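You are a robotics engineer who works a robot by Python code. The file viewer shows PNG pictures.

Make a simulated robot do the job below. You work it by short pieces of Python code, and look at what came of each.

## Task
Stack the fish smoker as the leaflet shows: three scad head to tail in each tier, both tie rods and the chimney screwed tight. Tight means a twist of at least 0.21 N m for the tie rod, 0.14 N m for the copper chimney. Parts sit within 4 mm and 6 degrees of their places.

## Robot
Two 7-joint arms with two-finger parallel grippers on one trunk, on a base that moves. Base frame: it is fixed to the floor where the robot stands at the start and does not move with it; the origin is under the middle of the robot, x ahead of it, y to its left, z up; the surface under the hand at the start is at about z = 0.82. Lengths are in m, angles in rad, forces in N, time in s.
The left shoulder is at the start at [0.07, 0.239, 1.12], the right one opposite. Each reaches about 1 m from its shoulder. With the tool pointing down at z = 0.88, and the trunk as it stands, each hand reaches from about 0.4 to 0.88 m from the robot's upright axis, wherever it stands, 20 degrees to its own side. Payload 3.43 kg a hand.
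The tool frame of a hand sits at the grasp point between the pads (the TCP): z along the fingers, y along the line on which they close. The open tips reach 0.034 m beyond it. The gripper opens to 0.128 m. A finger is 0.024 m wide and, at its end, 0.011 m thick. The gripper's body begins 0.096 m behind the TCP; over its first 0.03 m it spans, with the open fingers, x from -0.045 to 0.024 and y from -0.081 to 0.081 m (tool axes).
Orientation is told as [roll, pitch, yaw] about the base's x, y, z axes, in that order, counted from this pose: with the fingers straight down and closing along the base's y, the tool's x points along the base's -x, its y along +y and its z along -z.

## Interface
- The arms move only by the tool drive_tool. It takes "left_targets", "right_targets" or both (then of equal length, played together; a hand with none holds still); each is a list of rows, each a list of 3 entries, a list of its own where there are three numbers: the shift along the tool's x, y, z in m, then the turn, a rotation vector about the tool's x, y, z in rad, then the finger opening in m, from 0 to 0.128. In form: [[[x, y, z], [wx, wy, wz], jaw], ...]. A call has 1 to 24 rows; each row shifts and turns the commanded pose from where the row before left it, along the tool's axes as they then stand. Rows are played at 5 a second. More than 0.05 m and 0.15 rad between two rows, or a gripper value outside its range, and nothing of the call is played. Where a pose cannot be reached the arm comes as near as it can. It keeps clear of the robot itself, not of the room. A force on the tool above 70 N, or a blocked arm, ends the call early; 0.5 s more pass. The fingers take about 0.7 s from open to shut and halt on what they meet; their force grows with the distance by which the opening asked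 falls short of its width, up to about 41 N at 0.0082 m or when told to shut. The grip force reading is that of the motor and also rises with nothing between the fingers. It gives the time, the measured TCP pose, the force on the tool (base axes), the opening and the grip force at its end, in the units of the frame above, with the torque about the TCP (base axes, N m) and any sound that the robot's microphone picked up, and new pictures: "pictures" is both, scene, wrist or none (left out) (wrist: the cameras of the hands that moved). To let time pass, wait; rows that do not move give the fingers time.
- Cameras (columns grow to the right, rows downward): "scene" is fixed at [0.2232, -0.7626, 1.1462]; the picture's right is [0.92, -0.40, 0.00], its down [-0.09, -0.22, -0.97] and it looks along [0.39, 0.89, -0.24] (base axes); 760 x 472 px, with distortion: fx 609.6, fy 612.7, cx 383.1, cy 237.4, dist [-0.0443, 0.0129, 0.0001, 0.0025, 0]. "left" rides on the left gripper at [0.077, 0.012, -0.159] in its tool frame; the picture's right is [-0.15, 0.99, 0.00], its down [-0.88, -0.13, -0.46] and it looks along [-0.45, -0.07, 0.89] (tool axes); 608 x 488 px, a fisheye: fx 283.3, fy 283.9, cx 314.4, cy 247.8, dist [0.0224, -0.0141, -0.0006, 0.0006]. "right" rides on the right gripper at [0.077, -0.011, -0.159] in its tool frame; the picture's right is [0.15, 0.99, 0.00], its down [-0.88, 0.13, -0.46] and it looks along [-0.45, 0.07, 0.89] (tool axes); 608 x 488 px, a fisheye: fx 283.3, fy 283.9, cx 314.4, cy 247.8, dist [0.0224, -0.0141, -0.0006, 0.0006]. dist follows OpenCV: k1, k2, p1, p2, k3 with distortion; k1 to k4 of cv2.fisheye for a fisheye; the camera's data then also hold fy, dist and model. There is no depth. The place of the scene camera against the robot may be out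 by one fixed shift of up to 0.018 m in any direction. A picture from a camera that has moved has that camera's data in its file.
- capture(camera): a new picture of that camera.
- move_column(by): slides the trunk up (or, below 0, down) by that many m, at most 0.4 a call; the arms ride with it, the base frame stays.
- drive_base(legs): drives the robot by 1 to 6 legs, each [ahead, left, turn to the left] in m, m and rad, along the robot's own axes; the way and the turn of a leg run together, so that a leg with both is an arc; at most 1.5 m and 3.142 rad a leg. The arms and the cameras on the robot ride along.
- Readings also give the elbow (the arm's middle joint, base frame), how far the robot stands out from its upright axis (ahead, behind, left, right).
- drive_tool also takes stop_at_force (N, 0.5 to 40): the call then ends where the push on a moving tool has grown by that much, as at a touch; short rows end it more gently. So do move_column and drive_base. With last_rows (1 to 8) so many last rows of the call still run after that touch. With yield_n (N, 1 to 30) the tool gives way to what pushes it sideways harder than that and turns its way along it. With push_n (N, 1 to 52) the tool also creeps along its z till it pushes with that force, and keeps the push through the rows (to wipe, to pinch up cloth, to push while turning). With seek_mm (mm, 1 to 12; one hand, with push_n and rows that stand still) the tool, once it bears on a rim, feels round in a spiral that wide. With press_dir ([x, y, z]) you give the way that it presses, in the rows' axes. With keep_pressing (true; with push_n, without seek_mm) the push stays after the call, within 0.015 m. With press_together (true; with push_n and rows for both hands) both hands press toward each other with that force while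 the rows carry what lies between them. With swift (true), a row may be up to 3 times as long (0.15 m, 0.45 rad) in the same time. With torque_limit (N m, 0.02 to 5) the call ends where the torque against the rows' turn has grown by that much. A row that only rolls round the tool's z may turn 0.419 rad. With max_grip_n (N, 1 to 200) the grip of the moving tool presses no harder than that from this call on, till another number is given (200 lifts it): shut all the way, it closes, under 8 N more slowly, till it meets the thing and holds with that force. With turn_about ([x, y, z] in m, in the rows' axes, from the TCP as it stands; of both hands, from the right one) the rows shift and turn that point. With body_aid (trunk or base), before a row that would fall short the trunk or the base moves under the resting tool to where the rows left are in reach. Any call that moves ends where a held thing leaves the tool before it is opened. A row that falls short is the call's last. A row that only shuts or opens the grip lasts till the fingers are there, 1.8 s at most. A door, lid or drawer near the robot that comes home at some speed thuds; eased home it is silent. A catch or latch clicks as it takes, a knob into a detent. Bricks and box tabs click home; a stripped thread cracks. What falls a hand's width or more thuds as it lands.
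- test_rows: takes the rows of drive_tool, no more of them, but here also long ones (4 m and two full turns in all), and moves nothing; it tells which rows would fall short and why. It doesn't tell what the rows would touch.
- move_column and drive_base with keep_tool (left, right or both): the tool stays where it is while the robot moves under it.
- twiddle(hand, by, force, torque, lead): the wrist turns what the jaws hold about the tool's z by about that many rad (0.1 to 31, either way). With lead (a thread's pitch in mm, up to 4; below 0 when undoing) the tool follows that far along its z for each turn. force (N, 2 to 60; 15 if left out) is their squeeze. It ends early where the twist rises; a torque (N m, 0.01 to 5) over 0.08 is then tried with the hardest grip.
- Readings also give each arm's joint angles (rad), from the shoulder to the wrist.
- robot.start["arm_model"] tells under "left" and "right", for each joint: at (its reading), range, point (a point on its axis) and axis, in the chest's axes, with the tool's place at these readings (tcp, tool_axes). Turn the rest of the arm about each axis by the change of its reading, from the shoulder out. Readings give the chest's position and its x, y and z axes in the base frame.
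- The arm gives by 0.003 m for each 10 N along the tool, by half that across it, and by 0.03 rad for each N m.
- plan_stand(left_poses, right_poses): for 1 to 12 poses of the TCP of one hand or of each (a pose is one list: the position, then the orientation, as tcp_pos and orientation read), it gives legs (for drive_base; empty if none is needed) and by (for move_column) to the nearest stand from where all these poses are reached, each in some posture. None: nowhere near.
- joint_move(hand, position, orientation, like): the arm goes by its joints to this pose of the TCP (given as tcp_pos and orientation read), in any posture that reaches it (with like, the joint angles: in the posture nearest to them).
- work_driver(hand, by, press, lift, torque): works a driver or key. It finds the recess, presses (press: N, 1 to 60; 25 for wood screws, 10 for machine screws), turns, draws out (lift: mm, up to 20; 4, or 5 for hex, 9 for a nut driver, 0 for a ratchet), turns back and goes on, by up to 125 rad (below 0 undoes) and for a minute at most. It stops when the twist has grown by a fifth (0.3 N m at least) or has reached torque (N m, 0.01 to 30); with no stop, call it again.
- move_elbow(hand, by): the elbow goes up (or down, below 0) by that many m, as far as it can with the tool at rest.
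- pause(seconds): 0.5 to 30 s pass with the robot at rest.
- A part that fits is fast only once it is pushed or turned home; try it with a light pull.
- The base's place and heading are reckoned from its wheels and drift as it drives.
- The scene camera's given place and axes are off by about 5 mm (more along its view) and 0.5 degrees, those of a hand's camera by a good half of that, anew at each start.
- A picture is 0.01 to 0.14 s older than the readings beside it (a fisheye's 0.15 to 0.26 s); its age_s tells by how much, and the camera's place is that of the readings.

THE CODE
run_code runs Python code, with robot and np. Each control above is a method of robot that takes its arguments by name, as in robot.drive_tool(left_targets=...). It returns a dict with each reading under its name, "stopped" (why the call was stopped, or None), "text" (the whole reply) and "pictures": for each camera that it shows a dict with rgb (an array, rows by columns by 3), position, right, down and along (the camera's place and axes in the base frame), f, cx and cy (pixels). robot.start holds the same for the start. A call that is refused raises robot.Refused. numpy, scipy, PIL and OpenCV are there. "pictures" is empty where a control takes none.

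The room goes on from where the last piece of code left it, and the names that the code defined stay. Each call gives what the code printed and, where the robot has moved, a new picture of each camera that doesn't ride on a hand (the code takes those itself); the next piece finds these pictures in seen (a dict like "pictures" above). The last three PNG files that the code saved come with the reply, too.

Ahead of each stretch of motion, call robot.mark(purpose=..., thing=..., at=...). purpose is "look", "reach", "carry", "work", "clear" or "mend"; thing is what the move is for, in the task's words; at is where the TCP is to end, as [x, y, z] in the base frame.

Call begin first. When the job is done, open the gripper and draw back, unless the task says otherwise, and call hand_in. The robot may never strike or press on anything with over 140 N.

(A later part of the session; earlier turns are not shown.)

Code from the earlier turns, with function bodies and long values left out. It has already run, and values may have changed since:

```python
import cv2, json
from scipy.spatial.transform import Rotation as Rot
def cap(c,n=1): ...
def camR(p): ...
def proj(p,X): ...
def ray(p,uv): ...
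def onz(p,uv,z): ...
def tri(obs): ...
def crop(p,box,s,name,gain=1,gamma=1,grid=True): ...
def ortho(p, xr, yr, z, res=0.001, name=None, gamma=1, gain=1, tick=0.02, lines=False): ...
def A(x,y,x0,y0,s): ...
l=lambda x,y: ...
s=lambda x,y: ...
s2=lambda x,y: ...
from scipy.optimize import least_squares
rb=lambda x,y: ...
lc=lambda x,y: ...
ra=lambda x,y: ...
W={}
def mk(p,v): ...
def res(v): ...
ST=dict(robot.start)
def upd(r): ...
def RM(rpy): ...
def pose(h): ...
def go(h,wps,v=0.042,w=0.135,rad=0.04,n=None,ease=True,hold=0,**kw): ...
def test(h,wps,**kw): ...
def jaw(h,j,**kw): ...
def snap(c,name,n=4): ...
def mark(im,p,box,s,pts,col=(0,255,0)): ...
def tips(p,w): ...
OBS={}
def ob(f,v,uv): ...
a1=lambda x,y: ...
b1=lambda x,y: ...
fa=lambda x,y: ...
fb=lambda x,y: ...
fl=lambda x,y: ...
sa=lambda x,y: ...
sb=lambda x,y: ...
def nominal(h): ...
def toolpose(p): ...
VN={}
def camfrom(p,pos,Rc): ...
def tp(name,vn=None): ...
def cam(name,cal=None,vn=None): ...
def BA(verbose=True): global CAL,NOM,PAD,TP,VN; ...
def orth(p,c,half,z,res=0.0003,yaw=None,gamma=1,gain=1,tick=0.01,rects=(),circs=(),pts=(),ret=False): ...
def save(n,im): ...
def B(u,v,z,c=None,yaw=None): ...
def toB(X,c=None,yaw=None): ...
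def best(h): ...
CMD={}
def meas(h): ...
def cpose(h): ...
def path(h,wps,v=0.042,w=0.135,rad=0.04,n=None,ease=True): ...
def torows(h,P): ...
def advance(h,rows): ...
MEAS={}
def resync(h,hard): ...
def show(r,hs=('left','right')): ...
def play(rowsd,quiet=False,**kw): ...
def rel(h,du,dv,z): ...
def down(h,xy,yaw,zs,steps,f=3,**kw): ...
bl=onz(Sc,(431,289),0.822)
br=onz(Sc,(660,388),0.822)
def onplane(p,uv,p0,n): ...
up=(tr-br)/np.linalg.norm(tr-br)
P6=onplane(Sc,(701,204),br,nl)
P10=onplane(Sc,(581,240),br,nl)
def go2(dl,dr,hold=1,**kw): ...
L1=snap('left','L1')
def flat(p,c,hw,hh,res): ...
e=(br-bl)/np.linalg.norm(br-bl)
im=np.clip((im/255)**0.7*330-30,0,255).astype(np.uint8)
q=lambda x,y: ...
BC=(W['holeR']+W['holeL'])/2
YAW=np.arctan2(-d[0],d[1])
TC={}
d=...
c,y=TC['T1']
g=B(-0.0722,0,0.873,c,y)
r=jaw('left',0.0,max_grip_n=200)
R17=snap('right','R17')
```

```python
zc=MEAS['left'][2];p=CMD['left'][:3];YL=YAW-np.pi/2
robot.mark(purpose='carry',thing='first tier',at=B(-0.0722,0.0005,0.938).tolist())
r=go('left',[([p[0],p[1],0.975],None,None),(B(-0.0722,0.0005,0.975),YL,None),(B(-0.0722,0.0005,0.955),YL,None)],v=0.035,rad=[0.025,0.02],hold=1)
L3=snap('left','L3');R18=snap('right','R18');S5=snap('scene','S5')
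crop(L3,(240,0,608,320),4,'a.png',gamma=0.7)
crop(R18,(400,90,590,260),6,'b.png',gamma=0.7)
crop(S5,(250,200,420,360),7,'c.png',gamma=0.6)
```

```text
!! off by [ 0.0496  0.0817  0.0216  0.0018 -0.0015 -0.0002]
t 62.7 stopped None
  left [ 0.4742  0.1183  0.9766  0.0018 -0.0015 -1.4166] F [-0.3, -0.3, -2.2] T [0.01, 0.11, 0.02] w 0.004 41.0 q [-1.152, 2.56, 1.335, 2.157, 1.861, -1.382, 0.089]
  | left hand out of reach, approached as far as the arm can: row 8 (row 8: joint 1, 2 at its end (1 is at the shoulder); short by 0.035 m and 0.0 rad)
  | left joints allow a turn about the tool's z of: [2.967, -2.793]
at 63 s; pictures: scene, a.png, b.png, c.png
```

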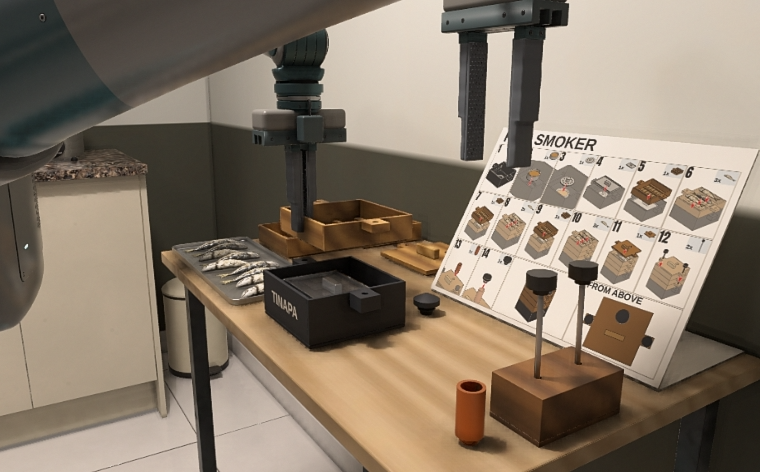

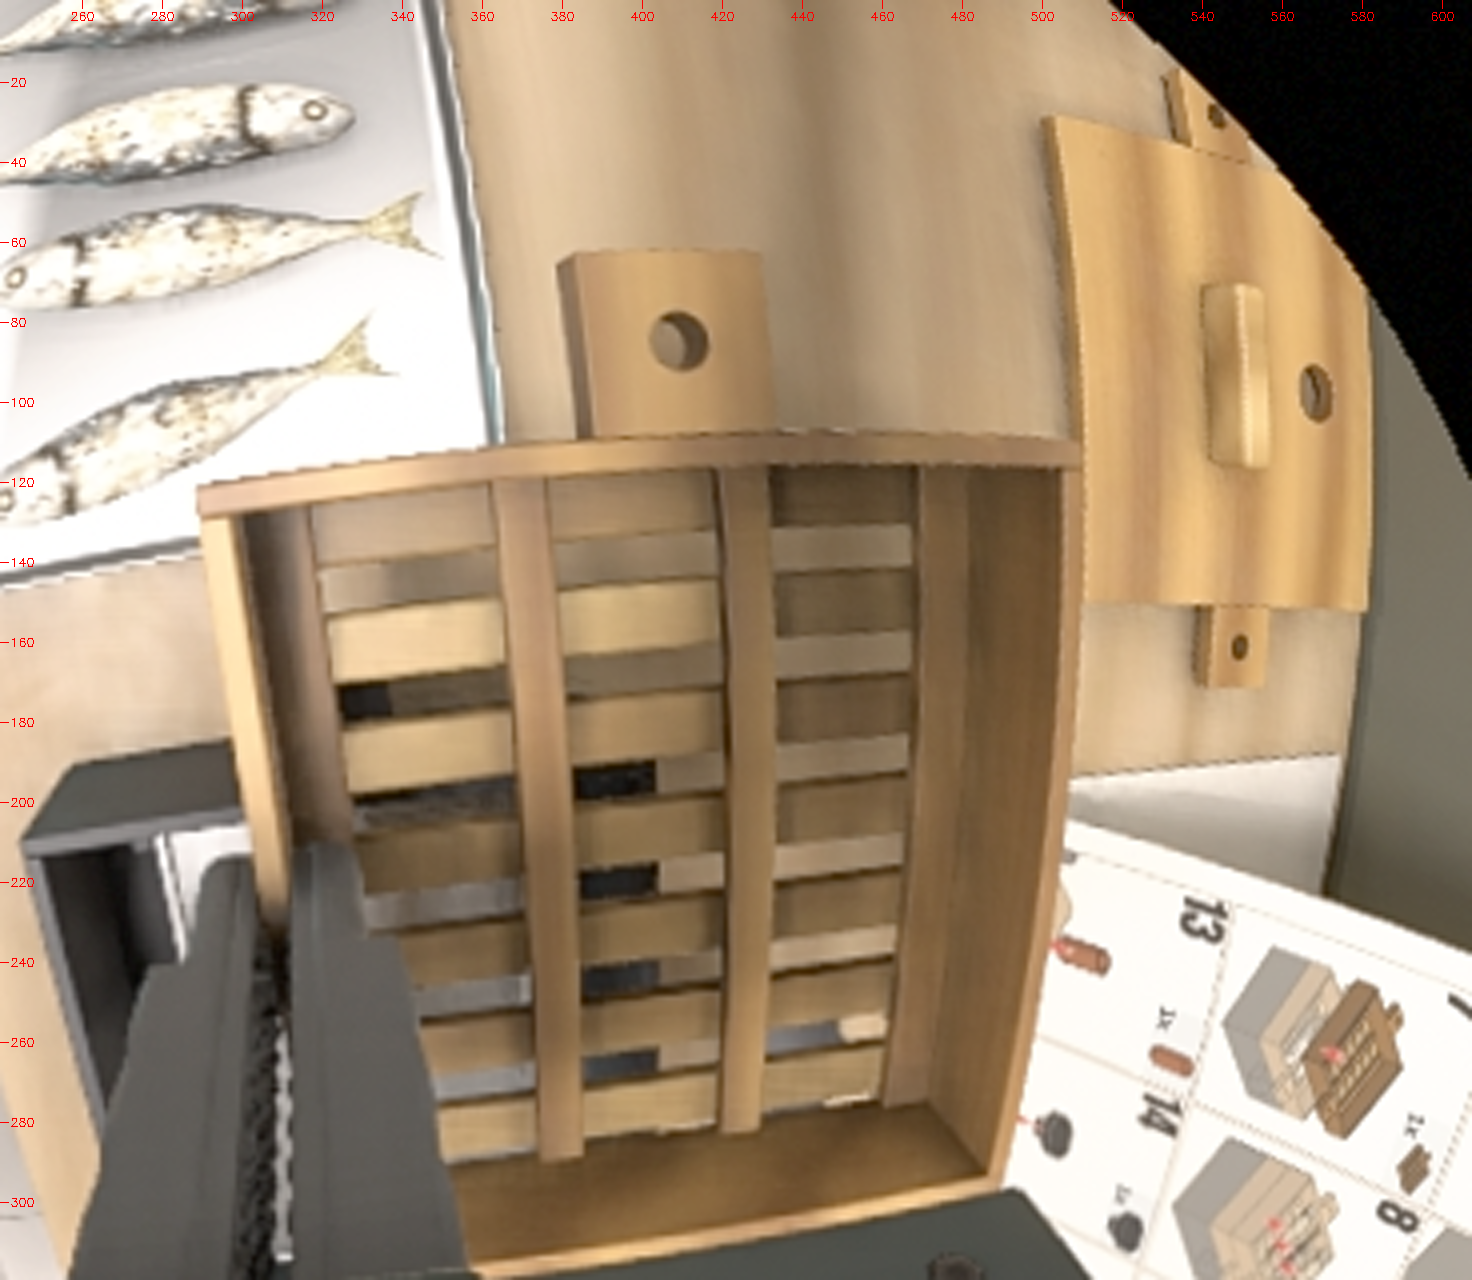

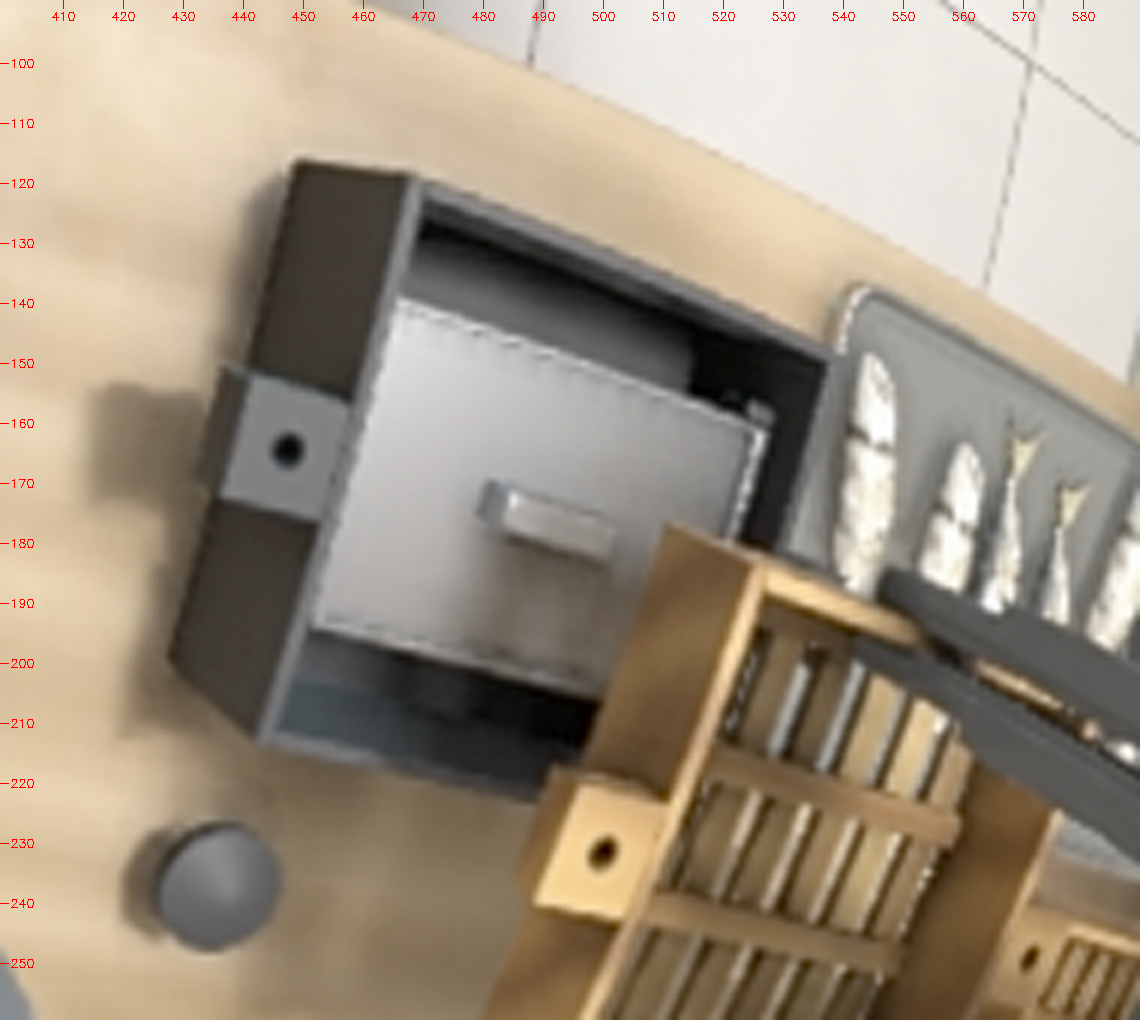

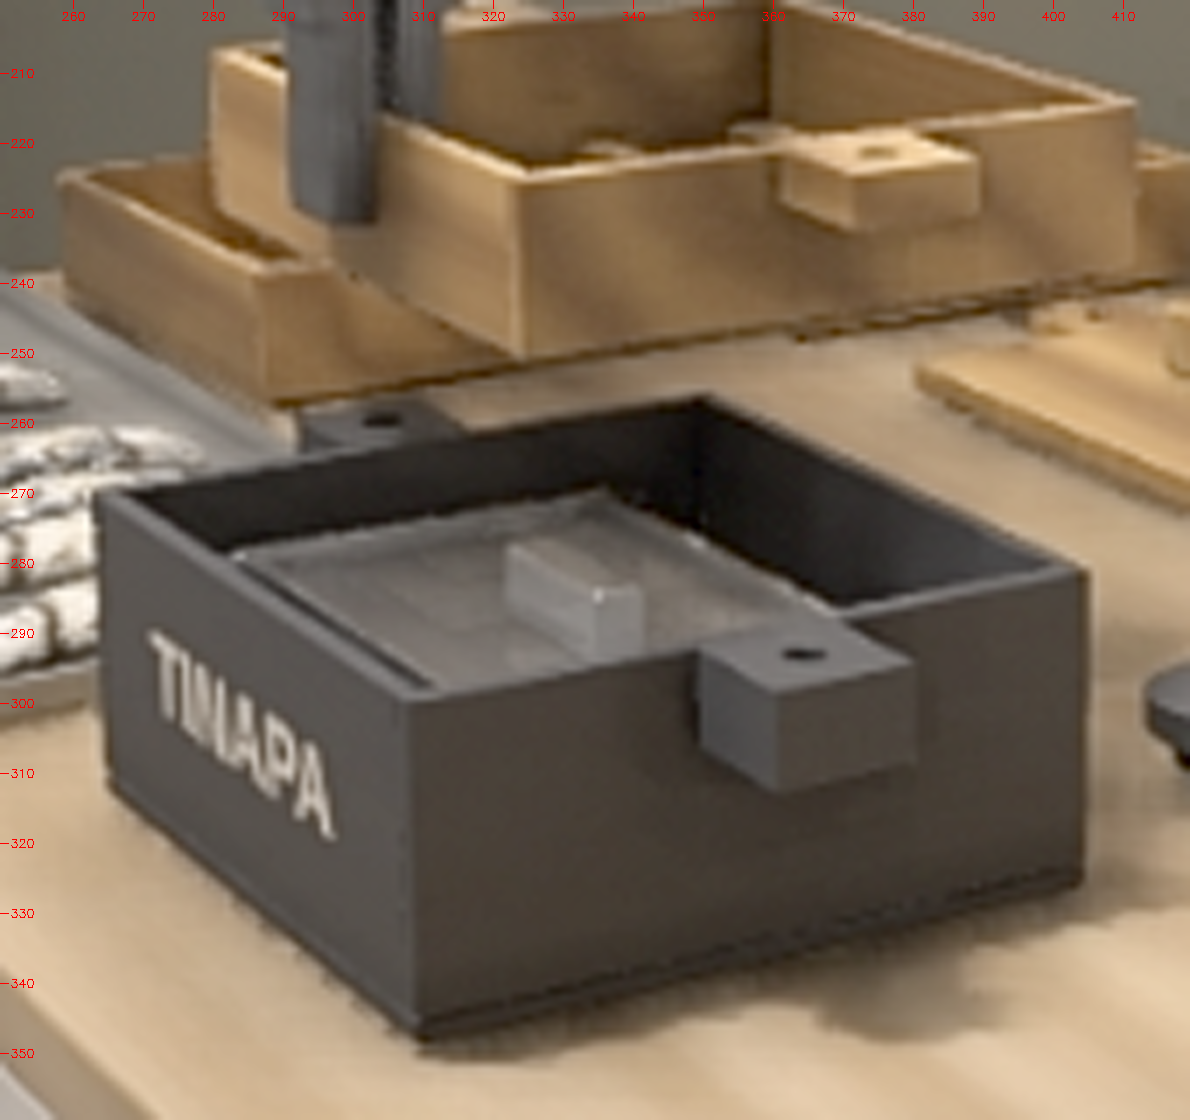

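```python
AM=robot.start['arm_model']
def fk(h,q,pts=False):
    m=AM[h];R=np.eye(3);t=np.zeros(3);P=[]
    for i in range(7):
        a=np.array(m['axis'][i]);a=a/np.linalg.norm(a);p=np.array(m['point'][i]);P.append(R@p+t)
        Ri=Rot.from_rotvec(a*(q[i]-m['at'][i])).as_matrix();t=t+R@(p-Ri@p);R=R@Ri
    Cp=np.array(ST['chest position']);Cr=np.array(ST['chest axes']).T
    pos=Cr@(R@np.array(m['tcp'])+t)+Cp;Rt=Cr@R@np.array(m['tool_axes']).T
    return (pos,Rt,np.array([Cr@x+Cp for x in P])) if pts else (pos,Rt)
q0=np.array(ST['left_joint angles']);print(fk('left',q0,True),MEAS['left'],ST['left_elbow'])
def ik(h,pos,rpy,qs,wq=0.003):
    Rt=RM(rpy);lo,hi=np.array(AM[h]['range']).T
    def f(q):
        p,R=fk(h,q);return np.r_[p-pos,0.2*Rot.from_matrix(R@Rt.T).as_rotvec(),wq*(q-qs)]
    o=least_squares(f,np.clip(qs,lo+1e-3,hi-1e-3),bounds=(lo,hi));return o.x,np.linalg.norm(o.fun[:6])
tgt=B(-0.0722,0.0005,1.0)
rng=np.random.default_rng(0);lo,hi=np.array(AM['left']['range']).T
sols=[]
for i in range(60):
    q,er=ik('left',tgt,[0,0,YL],rng.uniform(lo,hi),0.0005)
    if er<0.001:
        tr_=[fk('left',q0+(q-q0)*t) for t in np.linspace(0,1,21)];Pp=np.array([x[0] for x in tr_])
        dev=np.linalg.norm(Pp-np.linspace(Pp[0],Pp[-1],21),axis=1).max()
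        sols.append((dev,q,Pp[:,2].min(),max(np.degrees(np.arccos(-x[1][2,2])) for x in tr_),fk('left',q,True)[2][3]))
for s_ in sorted(sols,key=lambda x:x[0])[:20]:print(np.round(s_[0],2),np.round(s_[1],2),np.round(s_[2:4],2),s_[4])
test('left',[(B(-0.0722,0.0005,0.975),YL,0.0)])
print(robot.plan_stand(left_poses=[list(B(-0.0722,0.0005,0.94))+[0,0,YL],list(B(-0.0722,0,0.873,*TC['T3']))+[0,0,YL],[0.78,0.267,0.87,0,0,YAW]])['text'])
```

```text
(array([0.4711, 0.1164, 0.978 ]), array([[-0.1523,  0.9883,  0.0035],
       [ 0.9884,  0.1523, -0.0012],
       [-0.0017,  0.0033, -1.    ]]), array([[0.0715, 0.1617, 1.1215],
       [0.0715, 0.2379, 1.1216],
       [0.1696, 0.3084, 1.1653],
       [0.4177, 0.4464, 1.2674],
       [0.4557, 0.3411, 1.2566],
       [0.4702, 0.1167, 1.214 ],
       [0.4705, 0.1166, 1.159 ]])) [ 0.4742  0.1183  0.9766  0.0018 -0.0015 -1.4166] [0.4162, 0.4486, 1.2722]
code36:25: RuntimeWarning: invalid value encountered in arccos
  sols.append((dev,q,Pp[:,2].min(),max(np.degrees(np.arccos(-x[1][2,2])) for x in tr_),fk('left',q,True)[2][3]))
0.34 [ 2.33  0.29 -2.07  2.17  2.11 -1.02  0.12] [0.98  nan] [0.3871 0.3312 1.3978]
0.38 [ 1.7   0.38 -1.36  2.17  1.82 -1.71  0.41] [0.94  nan] [0.4771 0.3662 1.1818]
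0.38 [ 1.7   0.38 -1.36  2.17  1.82 -1.71  0.41] [0.94  nan] [0.4773 0.366  1.181 ]
0.39 [ 1.46  0.29 -1.08  2.17  1.74 -2.01  0.47] [0.91  nan] [0.489  0.3341 1.0887]
0.39 [ 1.46  0.29 -1.08  2.17  1.74 -2.01  0.47] [0.91  nan] [0.489  0.3341 1.0887]
0.39 [ 1.46  0.29 -1.08  2.17  1.74 -2.01  0.47] [0.91  nan] [0.489  0.3341 1.0887]
0.39 [ 1.46  0.29 -1.08  2.17  1.74 -2.01  0.47] [0.91  nan] [0.489  0.3341 1.0887]
0.39 [ 1.46  0.29 -1.08  2.17  1.74 -2.01  0.47] [0.91  nan] [0.489  0.3341 1.0887]
0.41 [ 1.46  0.29 -1.08  2.17 -1.4   2.01 -2.67] [0.98  nan] [0.489  0.334  1.0887]
0.41 [ 1.46  0.29 -1.08  2.17 -1.4   2.01 -2.67] [0.98  nan] [0.489  0.334  1.0887]
0.41 [ 1.46  0.29 -1.08  2.17 -1.4   2.01 -2.67] [0.98  nan] [0.489  0.334  1.0887]
0.41 [ 1.46  0.29 -1.08  2.17 -1.4   2.01 -2.67] [0.98  nan] [0.489  0.334  1.0887]
0.42 [ 2.72 -0.09 -2.57  2.17 -0.28  0.59  2.52] [0.98  nan] [0.2698 0.1828 1.4987]
0.42 [ 2.72 -0.09 -2.57  2.17 -0.28  0.59  2.52] [0.98  nan] [0.2699 0.1828 1.4987]
0.42 [ 2.72 -0.09 -2.57  2.17 -0.28  0.59  2.53] [0.98  nan] [0.2699 0.1828 1.4987]
0.42 [ 2.72 -0.09 -2.57  2.17 -0.28  0.59  2.53] [0.98  nan] [0.2699 0.1829 1.4987]
0.43 [ 1.69  0.38 -1.35  2.17 -1.33  1.72 -2.73] [0.98  nan] [0.4778 0.3654 1.1783]
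0.45 [ 2.14  0.36 -1.86  2.17 -1.15  1.23 -2.9 ] [0.98  nan] [0.4228 0.3592 1.3371]
0.45 [ 2.55  0.13 -2.34  2.17 -0.76  0.76  3.  ] [0.98  nan] [0.3307 0.2691 1.4628]
0.45 [ 2.55  0.13 -2.34  2.17 -0.76  0.76  3.  ] [0.98  nan] [0.3307 0.2691 1.4628]
left hand would fall short: row 1 (row 1: joint 1, 2 at its end (1 is at the shoulder); short by 0.093 m and 0.0 rad; another posture of the arm reaches the last pose; with body_aid the robot looks for a place from which the rows are in reach)
legs: [[0.15, 0.075, 0.0]]
by: 0.0
at 63 s; pictures: scene
```

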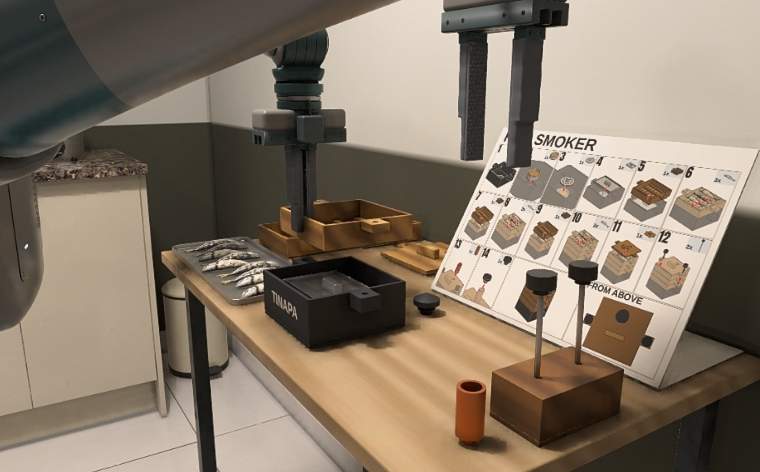

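```python
qn=np.array([1.7,0.38,-1.36,2.17,1.82,-1.71,0.41])
goals={'box':(B(-0.0722,0,0.94),YL),'boxtop':(B(-0.0722,0,1.05),YL),'T2':(B(-0.0722,0,0.873,*TC['T2']),YL),'T3':(B(-0.0722,0,0.873,*TC['T3']),YL),'T3up':(B(-0.0722,0,0.97,*TC['T3']),YL),'lid':([0.77,0.267,0.87],YAW),'lid2':([0.77,0.267,0.87],YL),'lidup':([0.77,0.267,0.95],YAW),'fish1':([0.44,0.2,0.86],0.2),'fish9':([0.40,0.52,0.86],0.1),'fish5':([0.41,0.36,0.86],0.0),'lane+':(B(-0.041,0,0.93),YAW+np.pi/2),'lane++':(B(0.041,0,1.02),YAW+np.pi/2)}
for k,(p_,y_) in goals.items():
    q,er=ik('left',np.array(p_),[0,0,y_],qn,0.001)
    print(k,np.round(q,2),round(er,4),robot.plan_stand(left_poses=[list(p_)+[0,0,y_]])['text'].replace('\n',' '))
def segd(P,a,b):
    t=np.clip((P-a)@(b-a)/((b-a)@(b-a)+1e-9),0,1);return np.linalg.norm(P-a-t[:,None]*(b-a),axis=1).max()
res_=[]
for ax in(0.36,0.42,0.48):
  for ay in(0.118,0.2,0.28,0.36):
    qa,er=ik('left',np.array([ax,ay,1.0]),[0,0,YL],q0,0.001)
    if er>0.002:continue
    for q1 in(1.5,1.9,2.3):
        qb,er=ik('left',B(-0.0722,0,1.0),[0,0,YL],np.array([q1,0.35,-1.36-(q1-1.7)*1.1,2.17,1.85,-1.71+(q1-1.7)*1.1,0.3]),0.001)
        tr_=[fk('left',qa+(qb-qa)*t) for t in np.linspace(0,1,21)];Pp=np.array([x[0] for x in tr_])
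        print(ax,ay,q1,'dev %.3f'%segd(Pp,Pp[0],Pp[-1]),'z',Pp[:,2].min().round(3),Pp[:,2].max().round(3),'tilt %.0f'%max(np.degrees(np.arccos(min(1,-x[1][2,2]))) for x in tr_),'mid',Pp[10])
```

```text
box [ 1.61  0.38 -1.44  2.21  1.68 -1.67  0.42] 0.0 legs: [] by: 0.0
boxtop [ 1.78  0.37 -1.3   2.12  1.92 -1.75  0.39] 0.0 legs: [] by: 0.0
T2 [ 1.5   1.29 -1.52  1.94  1.55 -1.56 -0.77] 0.0 legs: [] by: 0.0
T3 [ 1.53  0.95 -1.53  1.32  1.55 -1.57 -1.04] 0.0 legs: [[0.075, 0.0, 0.0]] by: 0.0
T3up [ 1.66  0.93 -1.48  1.29  1.58 -1.74 -1.05] 0.0 legs: [[0.075, 0.0, 0.0]] by: 0.0
lid [ 1.54  0.49 -1.55  1.03  1.55 -1.56  0.69] 0.0 legs: [[0.15, 0.0, 0.0]] by: 0.0
lid2 [ 1.54  0.49 -1.56  1.03  1.55 -1.56 -0.88] 0.0 legs: [[0.15, 0.0, 0.0]] by: 0.0
lidup [ 1.65  0.48 -1.53  1.01  1.59 -1.67  0.69] 0.0 legs: [[0.15, 0.0, 0.0]] by: 0.0
fish1 [ 1.43  0.83 -1.48  2.33  1.49 -1.63  1.69] 0.0 legs: [] by: 0.0
fish9 [ 1.49  1.59 -1.57  2.13  1.53 -1.5   0.65] 0.0 legs: [] by: 0.0
fish5 [ 1.45  1.29 -1.52  2.36  1.5  -1.55  1.07] 0.0 legs: [] by: 0.0
lane+ [ 2.5  -0.05 -2.57  2.13  2.51 -0.51  2.8 ] 0.0 legs: [] by: 0.0
lane++ [ 2.19  0.35 -2.03  1.85  2.1  -1.24  3.  ] 0.0 legs: [] by: 0.0
0.36 0.118 1.5 dev 0.297 z 0.945 1.053 tilt 30 mid [0.3897 0.3954 0.9769]
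0.36 0.118 1.9 dev 0.273 z 0.982 1.056 tilt 38 mid [0.4109 0.3558 0.9953]
0.36 0.118 2.3 dev 0.252 z 1.0 1.057 tilt 49 mid [0.4252 0.3055 1.0127]
0.36 0.2 1.5 dev 0.199 z 0.938 1.025 tilt 31 mid [0.3797 0.3661 0.9525]
0.36 0.2 1.9 dev 0.173 z 0.972 1.027 tilt 39 mid [0.4006 0.321  0.9748]
0.36 0.2 2.3 dev 0.150 z 0.997 1.027 tilt 49 mid [0.4117 0.2658 0.9974]
0.36 0.28 1.5 dev 0.123 z 0.928 1.008 tilt 32 mid [0.3751 0.3447 0.9321]
0.36 0.28 1.9 dev 0.096 z 0.959 1.008 tilt 40 mid [0.3966 0.2951 0.9587]
0.36 0.28 2.3 dev 0.074 z 0.98 1.022 tilt 50 mid [0.4054 0.2359 0.9861]
0.36 0.36 1.5 dev 0.088 z 0.914 1.0 tilt 34 mid [0.3779 0.3336 0.9144]
0.36 0.36 1.9 dev 0.060 z 0.943 1.0 tilt 41 mid [0.4018 0.2803 0.9455]
0.36 0.36 2.3 dev 0.051 z 0.962 1.021 tilt 50 mid [0.41   0.2173 0.9771]
0.42 0.118 1.5 dev 0.325 z 0.934 1.056 tilt 29 mid [0.4012 0.4181 0.9662]
0.42 0.118 1.9 dev 0.302 z 0.97 1.059 tilt 38 mid [0.4268 0.38   0.984 ]
0.42 0.118 2.3 dev 0.282 z 0.998 1.06 tilt 49 mid [0.4455 0.3296 0.9999]
0.42 0.2 1.5 dev 0.233 z 0.927 1.029 tilt 31 mid [0.3942 0.391  0.9428]
0.42 0.2 1.9 dev 0.207 z 0.96 1.031 tilt 39 mid [0.4201 0.3474 0.9642]
0.42 0.2 2.3 dev 0.185 z 0.985 1.032 tilt 49 mid [0.4366 0.2919 0.9849]
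0.42 0.28 1.5 dev 0.161 z 0.917 1.011 tilt 32 mid [0.3918 0.3711 0.9231]
0.42 0.28 1.9 dev 0.133 z 0.948 1.012 tilt 39 mid [0.4188 0.3232 0.9483]
0.42 0.28 2.3 dev 0.112 z 0.97 1.018 tilt 49 mid [0.4338 0.2635 0.9734]
0.42 0.36 1.5 dev 0.113 z 0.905 1.002 tilt 33 mid [0.395  0.3601 0.906 ]
0.42 0.36 1.9 dev 0.083 z 0.935 1.002 tilt 40 mid [0.4245 0.3087 0.9349]
0.42 0.36 2.3 dev 0.064 z 0.953 1.016 tilt 50 mid [0.4393 0.2452 0.964 ]
0.48 0.118 1.5 dev 0.362 z 0.925 1.063 tilt 29 mid [0.4124 0.4448 0.9592]
0.48 0.118 1.9 dev 0.340 z 0.96 1.068 tilt 37 mid [0.4421 0.4092 0.9763]
0.48 0.118 2.3 dev 0.321 z 0.987 1.07 tilt 48 mid [0.4654 0.3598 0.99  ]
0.48 0.2 1.5 dev 0.274 z 0.918 1.036 tilt 31 mid [0.4078 0.4192 0.9363]
0.48 0.2 1.9 dev 0.249 z 0.951 1.04 tilt 38 mid [0.4385 0.3783 0.9566]
0.48 0.2 2.3 dev 0.229 z 0.975 1.04 tilt 49 mid [0.4604 0.3236 0.9749]
0.48 0.28 1.5 dev 0.205 z 0.908 1.018 tilt 32 mid [0.4068 0.4009 0.9168]
0.48 0.28 1.9 dev 0.177 z 0.94 1.02 tilt 39 mid [0.439  0.3558 0.9403]
0.48 0.28 2.3 dev 0.156 z 0.961 1.02 tilt 49 mid [0.4601 0.2968 0.9628]
0.48 0.36 1.5 dev 0.155 z 0.897 1.006 tilt 33 mid [0.4103 0.3902 0.8997]
0.48 0.36 1.9 dev 0.124 z 0.926 1.007 tilt 40 mid [0.445  0.342  0.9264]
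0.48 0.36 2.3 dev 0.104 z 0.946 1.014 tilt 49 mid [0.4665 0.2794 0.9525]
at 63 s; pictures: scene
```

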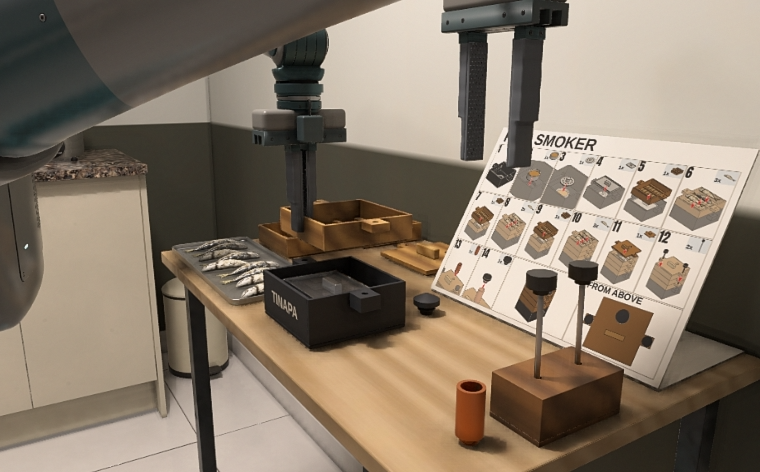

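```python
Rg=RM([0,0,YL]);corn=[Rg.T@(B(u,v,z,c=np.zeros(3))) for u in(0,0.147) for v in(-0.106,0.106) for z in(-0.054,-0.013)]
for A_,zb,q1 in(((0.37,0.2,1.05),1.03,1.9),((0.37,0.2,1.06),1.06,1.8),((0.37,0.22,1.05),1.03,1.8),((0.37,0.22,1.05),1.0,2.0)):
    qa,er=ik('left',np.array(A_),[0,0,YL],q0,0.001)
    qb,er2=ik('left',B(-0.0722,0,zb),[0,0,YL],np.array([q1,0.35,-1.36-(q1-1.7)*1.1,2.17,1.85,-1.71+(q1-1.7)*1.1,0.3]),0.001)
    tr_=[fk('left',qa+(qb-qa)*t,True) for t in np.linspace(0,1,21)];Pp=np.array([x[0] for x in tr_])
    Cn=np.array([[x[0]+x[1]@c_ for c_ in corn] for x in tr_])
    print(A_,np.round(qa,2),np.round(qb,2),er,er2,'dev %.3f'%segd(Pp,Pp[0],Pp[-1]),'tier min',Cn.min((0,1)),'max',Cn.max((0,1)),'elbow',np.array([x[2][3] for x in tr_]).min(0),np.array([x[2][3] for x in tr_]).max(0))
print(Pp[::2]);print(Cn.min(1)[::2])
test('left',[([0.37,0.22,1.05],YL,0.0)])
```

```text
(0.37, 0.2, 1.05) [-0.95  2.3   1.43  2.42  2.09 -1.49  0.11] [ 1.94  0.4  -1.55  2.14  1.95 -1.52  0.32] 1.8797350565725344e-06 5.555390680005214e-07 dev 0.179 tier min [ 0.2989 -0.0703  0.8537] max [0.6176 0.5487 1.0795] elbow [0.0993 0.3732 1.0119] [0.4531 0.6663 1.3083]
(0.37, 0.2, 1.06) [-0.94  2.3   1.44  2.4   2.11 -1.5   0.1 ] [ 1.89  0.39 -1.41  2.11  1.97 -1.65  0.34] 1.903969205545151e-06 8.151731952062732e-07 dev 0.186 tier min [ 0.2954 -0.0687  0.8674] max [0.6199 0.5549 1.093 ] elbow [0.0988 0.3703 1.0083] [0.4575 0.6664 1.3113]
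(0.37, 0.22, 1.05) [-0.95  2.24  1.43  2.42  2.08 -1.52  0.06] [ 1.85  0.39 -1.44  2.14  1.91 -1.62  0.36] 2.121735107688531e-06 4.591755390187631e-07 dev 0.165 tier min [ 0.2935 -0.0687  0.8457] max [0.6155 0.5556 1.0705] elbow [0.1006 0.3709 0.9967] [0.4631 0.6659 1.2949]
(0.37, 0.22, 1.05) [-0.95  2.24  1.43  2.42  2.08 -1.52  0.06] [ 1.99  0.39 -1.69  2.17  1.92 -1.39  0.31] 2.121735107688531e-06 3.45856422396239e-07 dev 0.152 tier min [ 0.2993 -0.0785  0.8406] max [0.6126 0.5418 1.0674] elbow [0.1006 0.37   1.0095] [0.4514 0.6659 1.2959]
[[0.37   0.22   1.05  ]
 [0.3798 0.2934 1.064 ]
 [0.3765 0.3479 1.062 ]
 [0.3753 0.3715 1.0428]
 [0.3863 0.358  1.0174]
 [0.4076 0.3096 1.0004]
 [0.4272 0.2364 0.9991]
 [0.4333 0.1548 1.0081]
 [0.425  0.0838 1.0143]
 [0.4156 0.0406 1.009 ]
 [0.4246 0.0361 1.    ]]
[[ 0.3537  0.1153  0.996 ]
 [ 0.3345  0.1971  1.0058]
 [ 0.3109  0.261   0.9922]
 [ 0.2993  0.2913  0.9443]
 [ 0.3075  0.279   0.8896]
 [ 0.3308  0.2253  0.8516]
 [ 0.3569  0.1418  0.8406]
 [ 0.37    0.0484  0.8517]
 [ 0.375  -0.0311  0.8731]
 [ 0.3837 -0.0749  0.9006]
 [ 0.4083 -0.0687  0.946 ]]
every row is in reach
at 63 s; pictures: scene
```

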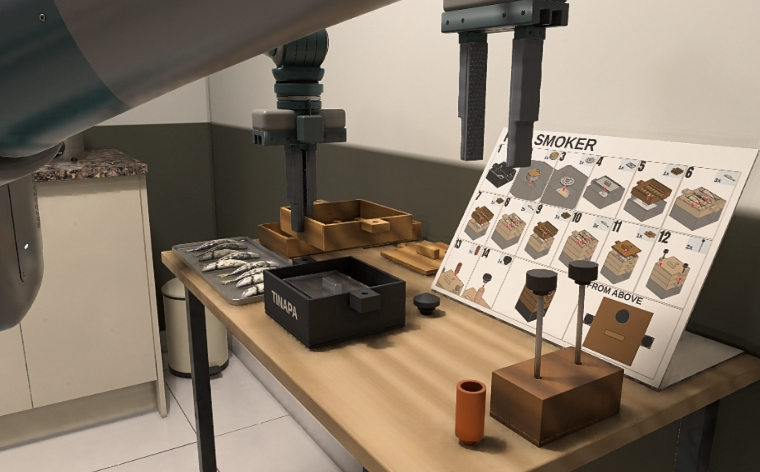

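```python
robot.mark(purpose='carry',thing='first tier',at=[0.37,0.22,1.14])
r=go('left',[([0.37,0.22,1.14],YL,None)])
qa=np.array(ST['left_joint angles']);zb=1.13
for q1 in (1.9,2.0,2.1):
    qb,er2=ik('left',B(-0.0722,0,zb),[0,0,YL],np.array([q1,0.35,-1.36-(q1-1.9)*1.1,2.0,2.05,-1.75+(q1-1.9)*1.1,0.3]),0.001)
    tr_=[fk('left',qa+(qb-qa)*t,True) for t in np.linspace(0,1,21)];Pp=np.array([x[0] for x in tr_])
    Cn=np.array([[x[0]+x[1]@c_ for c_ in corn] for x in tr_])
    print(np.round(qb,2),er2,'dev %.3f'%segd(Pp,Pp[0],Pp[-1]),Pp[:,2].min(),'tier min',Cn.min((0,1)),'max',Cn.max((0,1)))
```

```text
t 64.5 stopped None
  left [ 0.3695  0.2222  1.1377  0.0006 -0.0027 -1.4165] F [0.4, 1.1, -1.6] T [-0.04, 0.15, 0.02] w 0.004 41.2 q [-0.707, 2.272, 1.381, 2.274, 2.293, -1.592, -0.058]
  | left joints allow a turn about the tool's z of: [3.142, -3.491]
[ 1.96  0.37 -1.31  2.    2.08 -1.76  0.31] 2.1949461528141592e-07 dev 0.178 1.08470562896718 tier min [ 0.2908 -0.0687  0.9271] max [0.6235 0.5591 1.1685]
[ 2.05  0.39 -1.41  2.    2.11 -1.68  0.26] 4.749137723258361e-07 dev 0.173 1.0919762532551809 tier min [ 0.2935 -0.0687  0.9341] max [0.622  0.5531 1.1704]
[ 2.13  0.4  -1.52  2.    2.15 -1.59  0.21] 9.139186835795353e-07 dev 0.167 1.098911555594324 tier min [ 0.2959 -0.0687  0.9399] max [0.6193 0.5469 1.1728]
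at 65 s; pictures: scene
```

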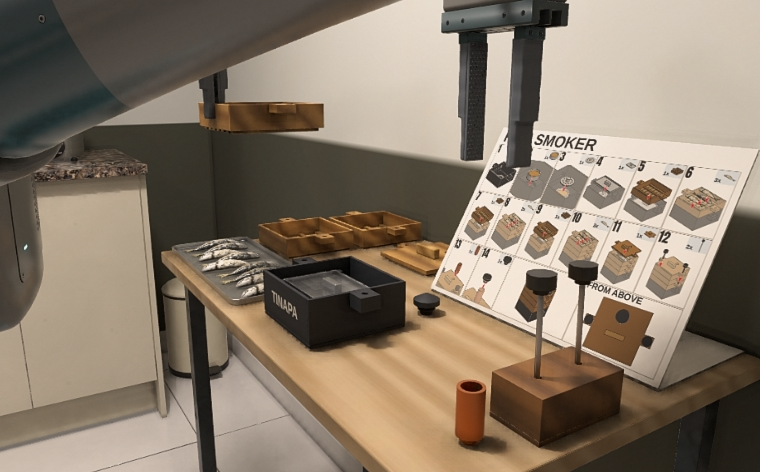

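```python
S6=snap('scene','S6',10);crop(S6,(190,85,335,145),10,'a.png',gamma=0.6)
L4=snap('left','L4',2)
qb,_=ik('left',B(-0.0722,0,zb),[0,0,YL],np.array([2.05,0.39,-1.41,2.,2.11,-1.68,0.26]),0.001)
robot.mark(purpose='carry',thing='first tier',at=B(-0.0722,0,zb).tolist())
try:
    r=upd(robot.joint_move(hand='left',position=B(-0.0722,0,zb).tolist(),orientation=[0,0,float(YL)],like=qb.tolist()))
    CMD['left']=np.r_[B(-0.0722,0,zb),0,0,YL];resync('left',False);show(r,('left',))
except robot.Refused as ex: print('refused',ex)
```

```text
refused it found no way there; nothing moved
at 65 s; pictures: scene, a.png
```

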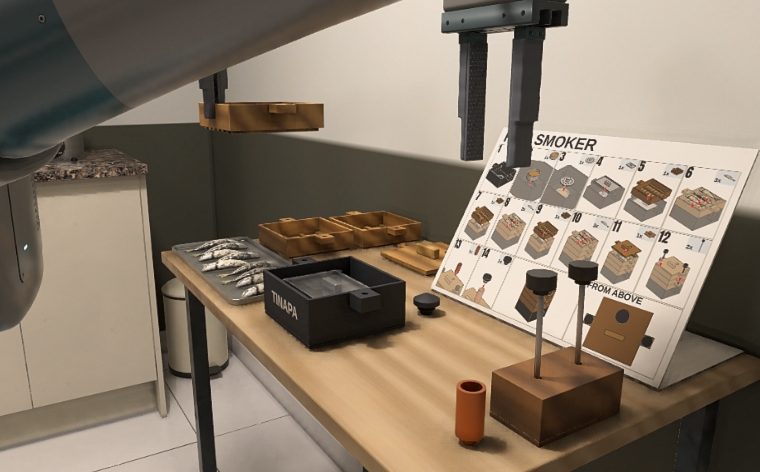

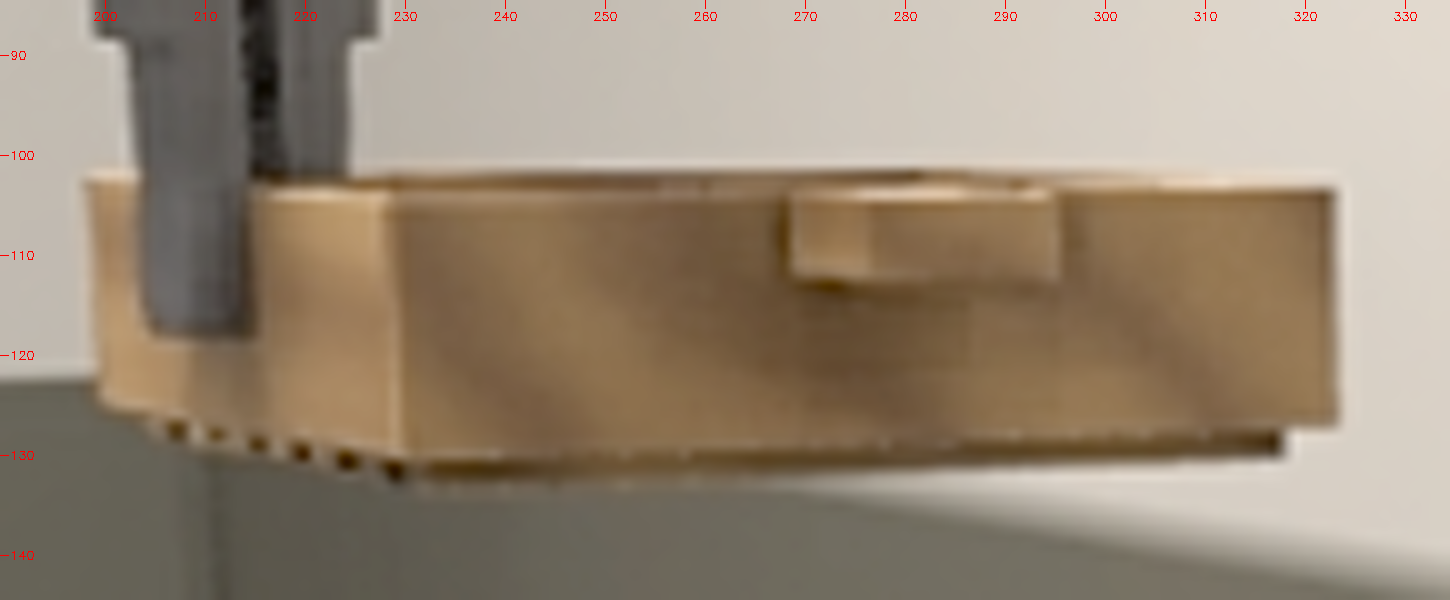

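```python
cands=[]
for bx in(0.36,0.39,0.425):
  for by in(0.036,0.1,0.16,0.22,0.28,0.34):
    for zb in (1.10,1.14):
      for q1 in (1.9,2.2,2.5):
        seed=np.array([q1,0.5,-1.3-(q1-1.9)*1.1,2.1,2.05,-1.75+(q1-1.9)*1.1,0.2])
        qb,er2=ik('left',np.array([bx,by,zb]),[0,0,YL],seed,0.001)
        tr_=[fk('left',qa+(qb-qa)*t) for t in np.linspace(0,1,21)];Pp=np.array([x[0] for x in tr_])
        Cn=np.array([[x[0]+x[1]@c_ for c_ in corn] for x in tr_])
        dt=np.linalg.norm(Pp-np.linspace(Pp[0],Pp[-1],21),axis=1).max()
        cands.append(dict(p=[bx,by,zb],q=qb,er=er2,dt=dt,ds=segd(Pp,Pp[0],Pp[-1]),sink=min(zb,1.138)-Pp[:,2].min(),tz=Cn[...,2].min()))
ok=[c for c in cands if c['er']<0.001 and c['tz']>0.915 and c['sink']<0.045 and c['dt']<0.21]
for c in sorted(ok,key=lambda c:(c['p'][1],c['dt']))[:40]:print(c['p'],np.round(c['q'],2),'dt %.3f ds %.3f sink %.3f tz %.3f'%(c['dt'],c['ds'],c['sink'],c['tz']))
print(min(c['dt'] for c in cands))
```

```text
[0.36, 0.036, 1.1] [ 2.46  0.36 -1.85  2.2   2.32 -1.2   0.16] dt 0.189 ds 0.131 sink 0.000 tz 0.963
[0.36, 0.036, 1.14] [ 2.5   0.37 -1.81  2.13  2.4  -1.29  0.11] dt 0.195 ds 0.136 sink 0.002 tz 0.978
[0.39, 0.036, 1.1] [ 2.43  0.36 -1.88  2.13  2.3  -1.23  0.1 ] dt 0.197 ds 0.137 sink 0.000 tz 0.955
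[0.39, 0.036, 1.14] [ 2.47  0.37 -1.84  2.06  2.37 -1.32  0.05] dt 0.203 ds 0.142 sink 0.008 tz 0.970
[0.36, 0.036, 1.1] [ 2.23  0.39 -1.6   2.2   2.2  -1.4   0.33] dt 0.205 ds 0.143 sink 0.000 tz 0.947
[0.425, 0.036, 1.1] [ 2.39  0.36 -1.9   2.05  2.27 -1.27  0.03] dt 0.206 ds 0.145 sink 0.000 tz 0.946
[0.36, 0.036, 1.14] [ 2.28  0.4  -1.56  2.13  2.28 -1.47  0.28] dt 0.209 ds 0.146 sink 0.015 tz 0.965
[0.36, 0.1, 1.1] [ 2.49  0.52 -1.9   2.29  2.31 -1.24  0.09] dt 0.170 ds 0.133 sink 0.000 tz 0.960
[0.36, 0.1, 1.14] [ 2.53  0.53 -1.86  2.21  2.38 -1.33  0.04] dt 0.176 ds 0.138 sink 0.010 tz 0.977
[0.39, 0.1, 1.1] [ 2.45  0.51 -1.92  2.21  2.28 -1.27  0.03] dt 0.178 ds 0.139 sink 0.000 tz 0.952
[0.39, 0.1, 1.14] [ 2.49  0.52 -1.88  2.14  2.35 -1.36 -0.01] dt 0.184 ds 0.143 sink 0.016 tz 0.969
[0.36, 0.1, 1.1] [ 2.24  0.56 -1.61  2.29  2.21 -1.45  0.26] dt 0.185 ds 0.144 sink 0.001 tz 0.949
[0.425, 0.1, 1.1] [ 2.42  0.51 -1.95  2.13  2.25 -1.3  -0.04] dt 0.188 ds 0.146 sink 0.002 tz 0.944
[0.36, 0.1, 1.14] [ 2.29  0.56 -1.57  2.21  2.29 -1.52  0.22] dt 0.189 ds 0.148 sink 0.020 tz 0.967
[0.425, 0.1, 1.14] [ 2.45  0.51 -1.9   2.06  2.31 -1.39 -0.08] dt 0.193 ds 0.150 sink 0.023 tz 0.960
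[0.39, 0.1, 1.1] [ 2.21  0.56 -1.63  2.21  2.17 -1.48  0.19] dt 0.194 ds 0.152 sink 0.007 tz 0.942
[0.39, 0.1, 1.14] [ 2.26  0.56 -1.59  2.14  2.25 -1.55  0.16] dt 0.199 ds 0.155 sink 0.027 tz 0.961
[0.36, 0.1, 1.1] [ 1.97  0.53 -1.29  2.29  2.15 -1.69  0.42] dt 0.201 ds 0.159 sink 0.019 tz 0.934
[0.36, 0.1, 1.14] [ 2.03  0.52 -1.26  2.21  2.22 -1.73  0.39] dt 0.205 ds 0.160 sink 0.035 tz 0.954
[0.425, 0.1, 1.1] [ 2.18  0.55 -1.65  2.13  2.14 -1.51  0.12] dt 0.205 ds 0.161 sink 0.014 tz 0.935
[0.425, 0.1, 1.14] [ 2.22  0.55 -1.61  2.06  2.2  -1.58  0.08] dt 0.210 ds 0.164 sink 0.034 tz 0.953
[0.36, 0.16, 1.1] [ 2.52  0.68 -1.95  2.34  2.28 -1.31  0.  ] dt 0.159 ds 0.140 sink 0.002 tz 0.957
[0.36, 0.16, 1.14] [ 2.56  0.68 -1.9   2.26  2.36 -1.4  -0.04] dt 0.164 ds 0.143 sink 0.019 tz 0.975
[0.39, 0.16, 1.1] [ 2.48  0.67 -1.97  2.27  2.25 -1.33 -0.05] dt 0.166 ds 0.145 sink 0.004 tz 0.951
[0.36, 0.16, 1.1] [ 2.24  0.72 -1.62  2.34  2.21 -1.52  0.17] dt 0.171 ds 0.151 sink 0.009 tz 0.952
[0.39, 0.16, 1.14] [ 2.52  0.67 -1.93  2.19  2.33 -1.42 -0.09] dt 0.171 ds 0.149 sink 0.025 tz 0.969
[0.36, 0.16, 1.14] [ 2.29  0.72 -1.57  2.26  2.29 -1.58  0.13] dt 0.175 ds 0.154 sink 0.027 tz 0.971
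[0.425, 0.16, 1.1] [ 2.44  0.65 -1.99  2.17  2.22 -1.35 -0.12] dt 0.175 ds 0.153 sink 0.010 tz 0.943
[0.39, 0.16, 1.1] [ 2.22  0.72 -1.64  2.27  2.17 -1.54  0.11] dt 0.180 ds 0.158 sink 0.014 tz 0.946
[0.425, 0.16, 1.14] [ 2.48  0.65 -1.95  2.1   2.29 -1.44 -0.15] dt 0.180 ds 0.156 sink 0.031 tz 0.961
[0.36, 0.16, 1.1] [ 1.95  0.69 -1.26  2.34  2.17 -1.74  0.33] dt 0.184 ds 0.163 sink 0.021 tz 0.943
[0.39, 0.16, 1.14] [ 2.26  0.71 -1.6   2.19  2.24 -1.61  0.07] dt 0.184 ds 0.161 sink 0.032 tz 0.965
[0.36, 0.16, 1.14] [ 2.02  0.68 -1.23  2.26  2.25 -1.79  0.3 ] dt 0.187 ds 0.164 sink 0.037 tz 0.964
[0.425, 0.16, 1.1] [ 2.18  0.7  -1.66  2.17  2.13 -1.57  0.03] dt 0.190 ds 0.166 sink 0.020 tz 0.940
[0.39, 0.16, 1.1] [ 1.92  0.69 -1.28  2.27  2.12 -1.77  0.25] dt 0.194 ds 0.171 sink 0.027 tz 0.939
[0.425, 0.16, 1.14] [ 2.23  0.69 -1.62  2.1   2.2  -1.63  0.  ] dt 0.195 ds 0.169 sink 0.038 tz 0.958
[0.39, 0.16, 1.14] [ 1.98  0.68 -1.25  2.19  2.19 -1.82  0.23] dt 0.198 ds 0.172 sink 0.042 tz 0.959
[0.425, 0.16, 1.1] [ 1.9   0.68 -1.3   2.17  2.06 -1.8   0.17] dt 0.206 ds 0.181 sink 0.033 tz 0.933
[0.36, 0.22, 1.1] [ 2.55  0.84 -2.    2.36  2.26 -1.41 -0.1 ] dt 0.152 ds 0.152 sink 0.011 tz 0.956
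[0.36, 0.22, 1.14] [ 2.59  0.84 -1.95  2.29  2.33 -1.49 -0.13] dt 0.156 ds 0.156 sink 0.029 tz 0.976
0.14903450675805616
at 65 s; pictures: none, as the robot has not moved
```

```python
def pick_c(p,q1):
    return min([c for c in cands if np.allclose(c['p'],p)],key=lambda c:abs(c['q'][0]-q1))
done=False
for p_,q1 in(([0.425,0.036,1.1],2.4),([0.39,0.036,1.1],2.4),([0.39,0.1,1.1],2.45),([0.36,0.1,1.1],2.5),([0.39,0.16,1.1],2.5),([0.36,0.16,1.1],2.5),([0.36,0.22,1.1],2.5),([0.36,0.28,1.1],2.5),([0.36,0.34,1.1],2.5)):
    c=pick_c(p_,q1)
    if c['tz']<0.93: continue
    robot.mark(purpose='carry',thing='first tier',at=p_)
    try:
        r=upd(robot.joint_move(hand='left',position=p_,orientation=[0,0,float(YL)],like=c['q'].tolist()))
        CMD['left']=np.r_[p_,0,0,YL];resync('left',False);show(r,('left',));done=True;break
    except robot.Refused as ex: print(p_,'refused',ex)
```

```text
[0.425, 0.036, 1.1] refused it found no way there; nothing moved
[0.39, 0.036, 1.1] refused it found no way there; nothing moved
[0.39, 0.1, 1.1] refused it found no way there; nothing moved
[0.36, 0.1, 1.1] refused it found no way there; nothing moved
[0.39, 0.16, 1.1] refused it found no way there; nothing moved
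[0.36, 0.16, 1.1] refused it found no way there; nothing moved
[0.36, 0.22, 1.1] refused it found no way there; nothing moved
[0.36, 0.28, 1.1] refused it found no way there; nothing moved
[0.36, 0.34, 1.1] refused it found no way there; nothing moved
at 65 s; pictures: scene
```

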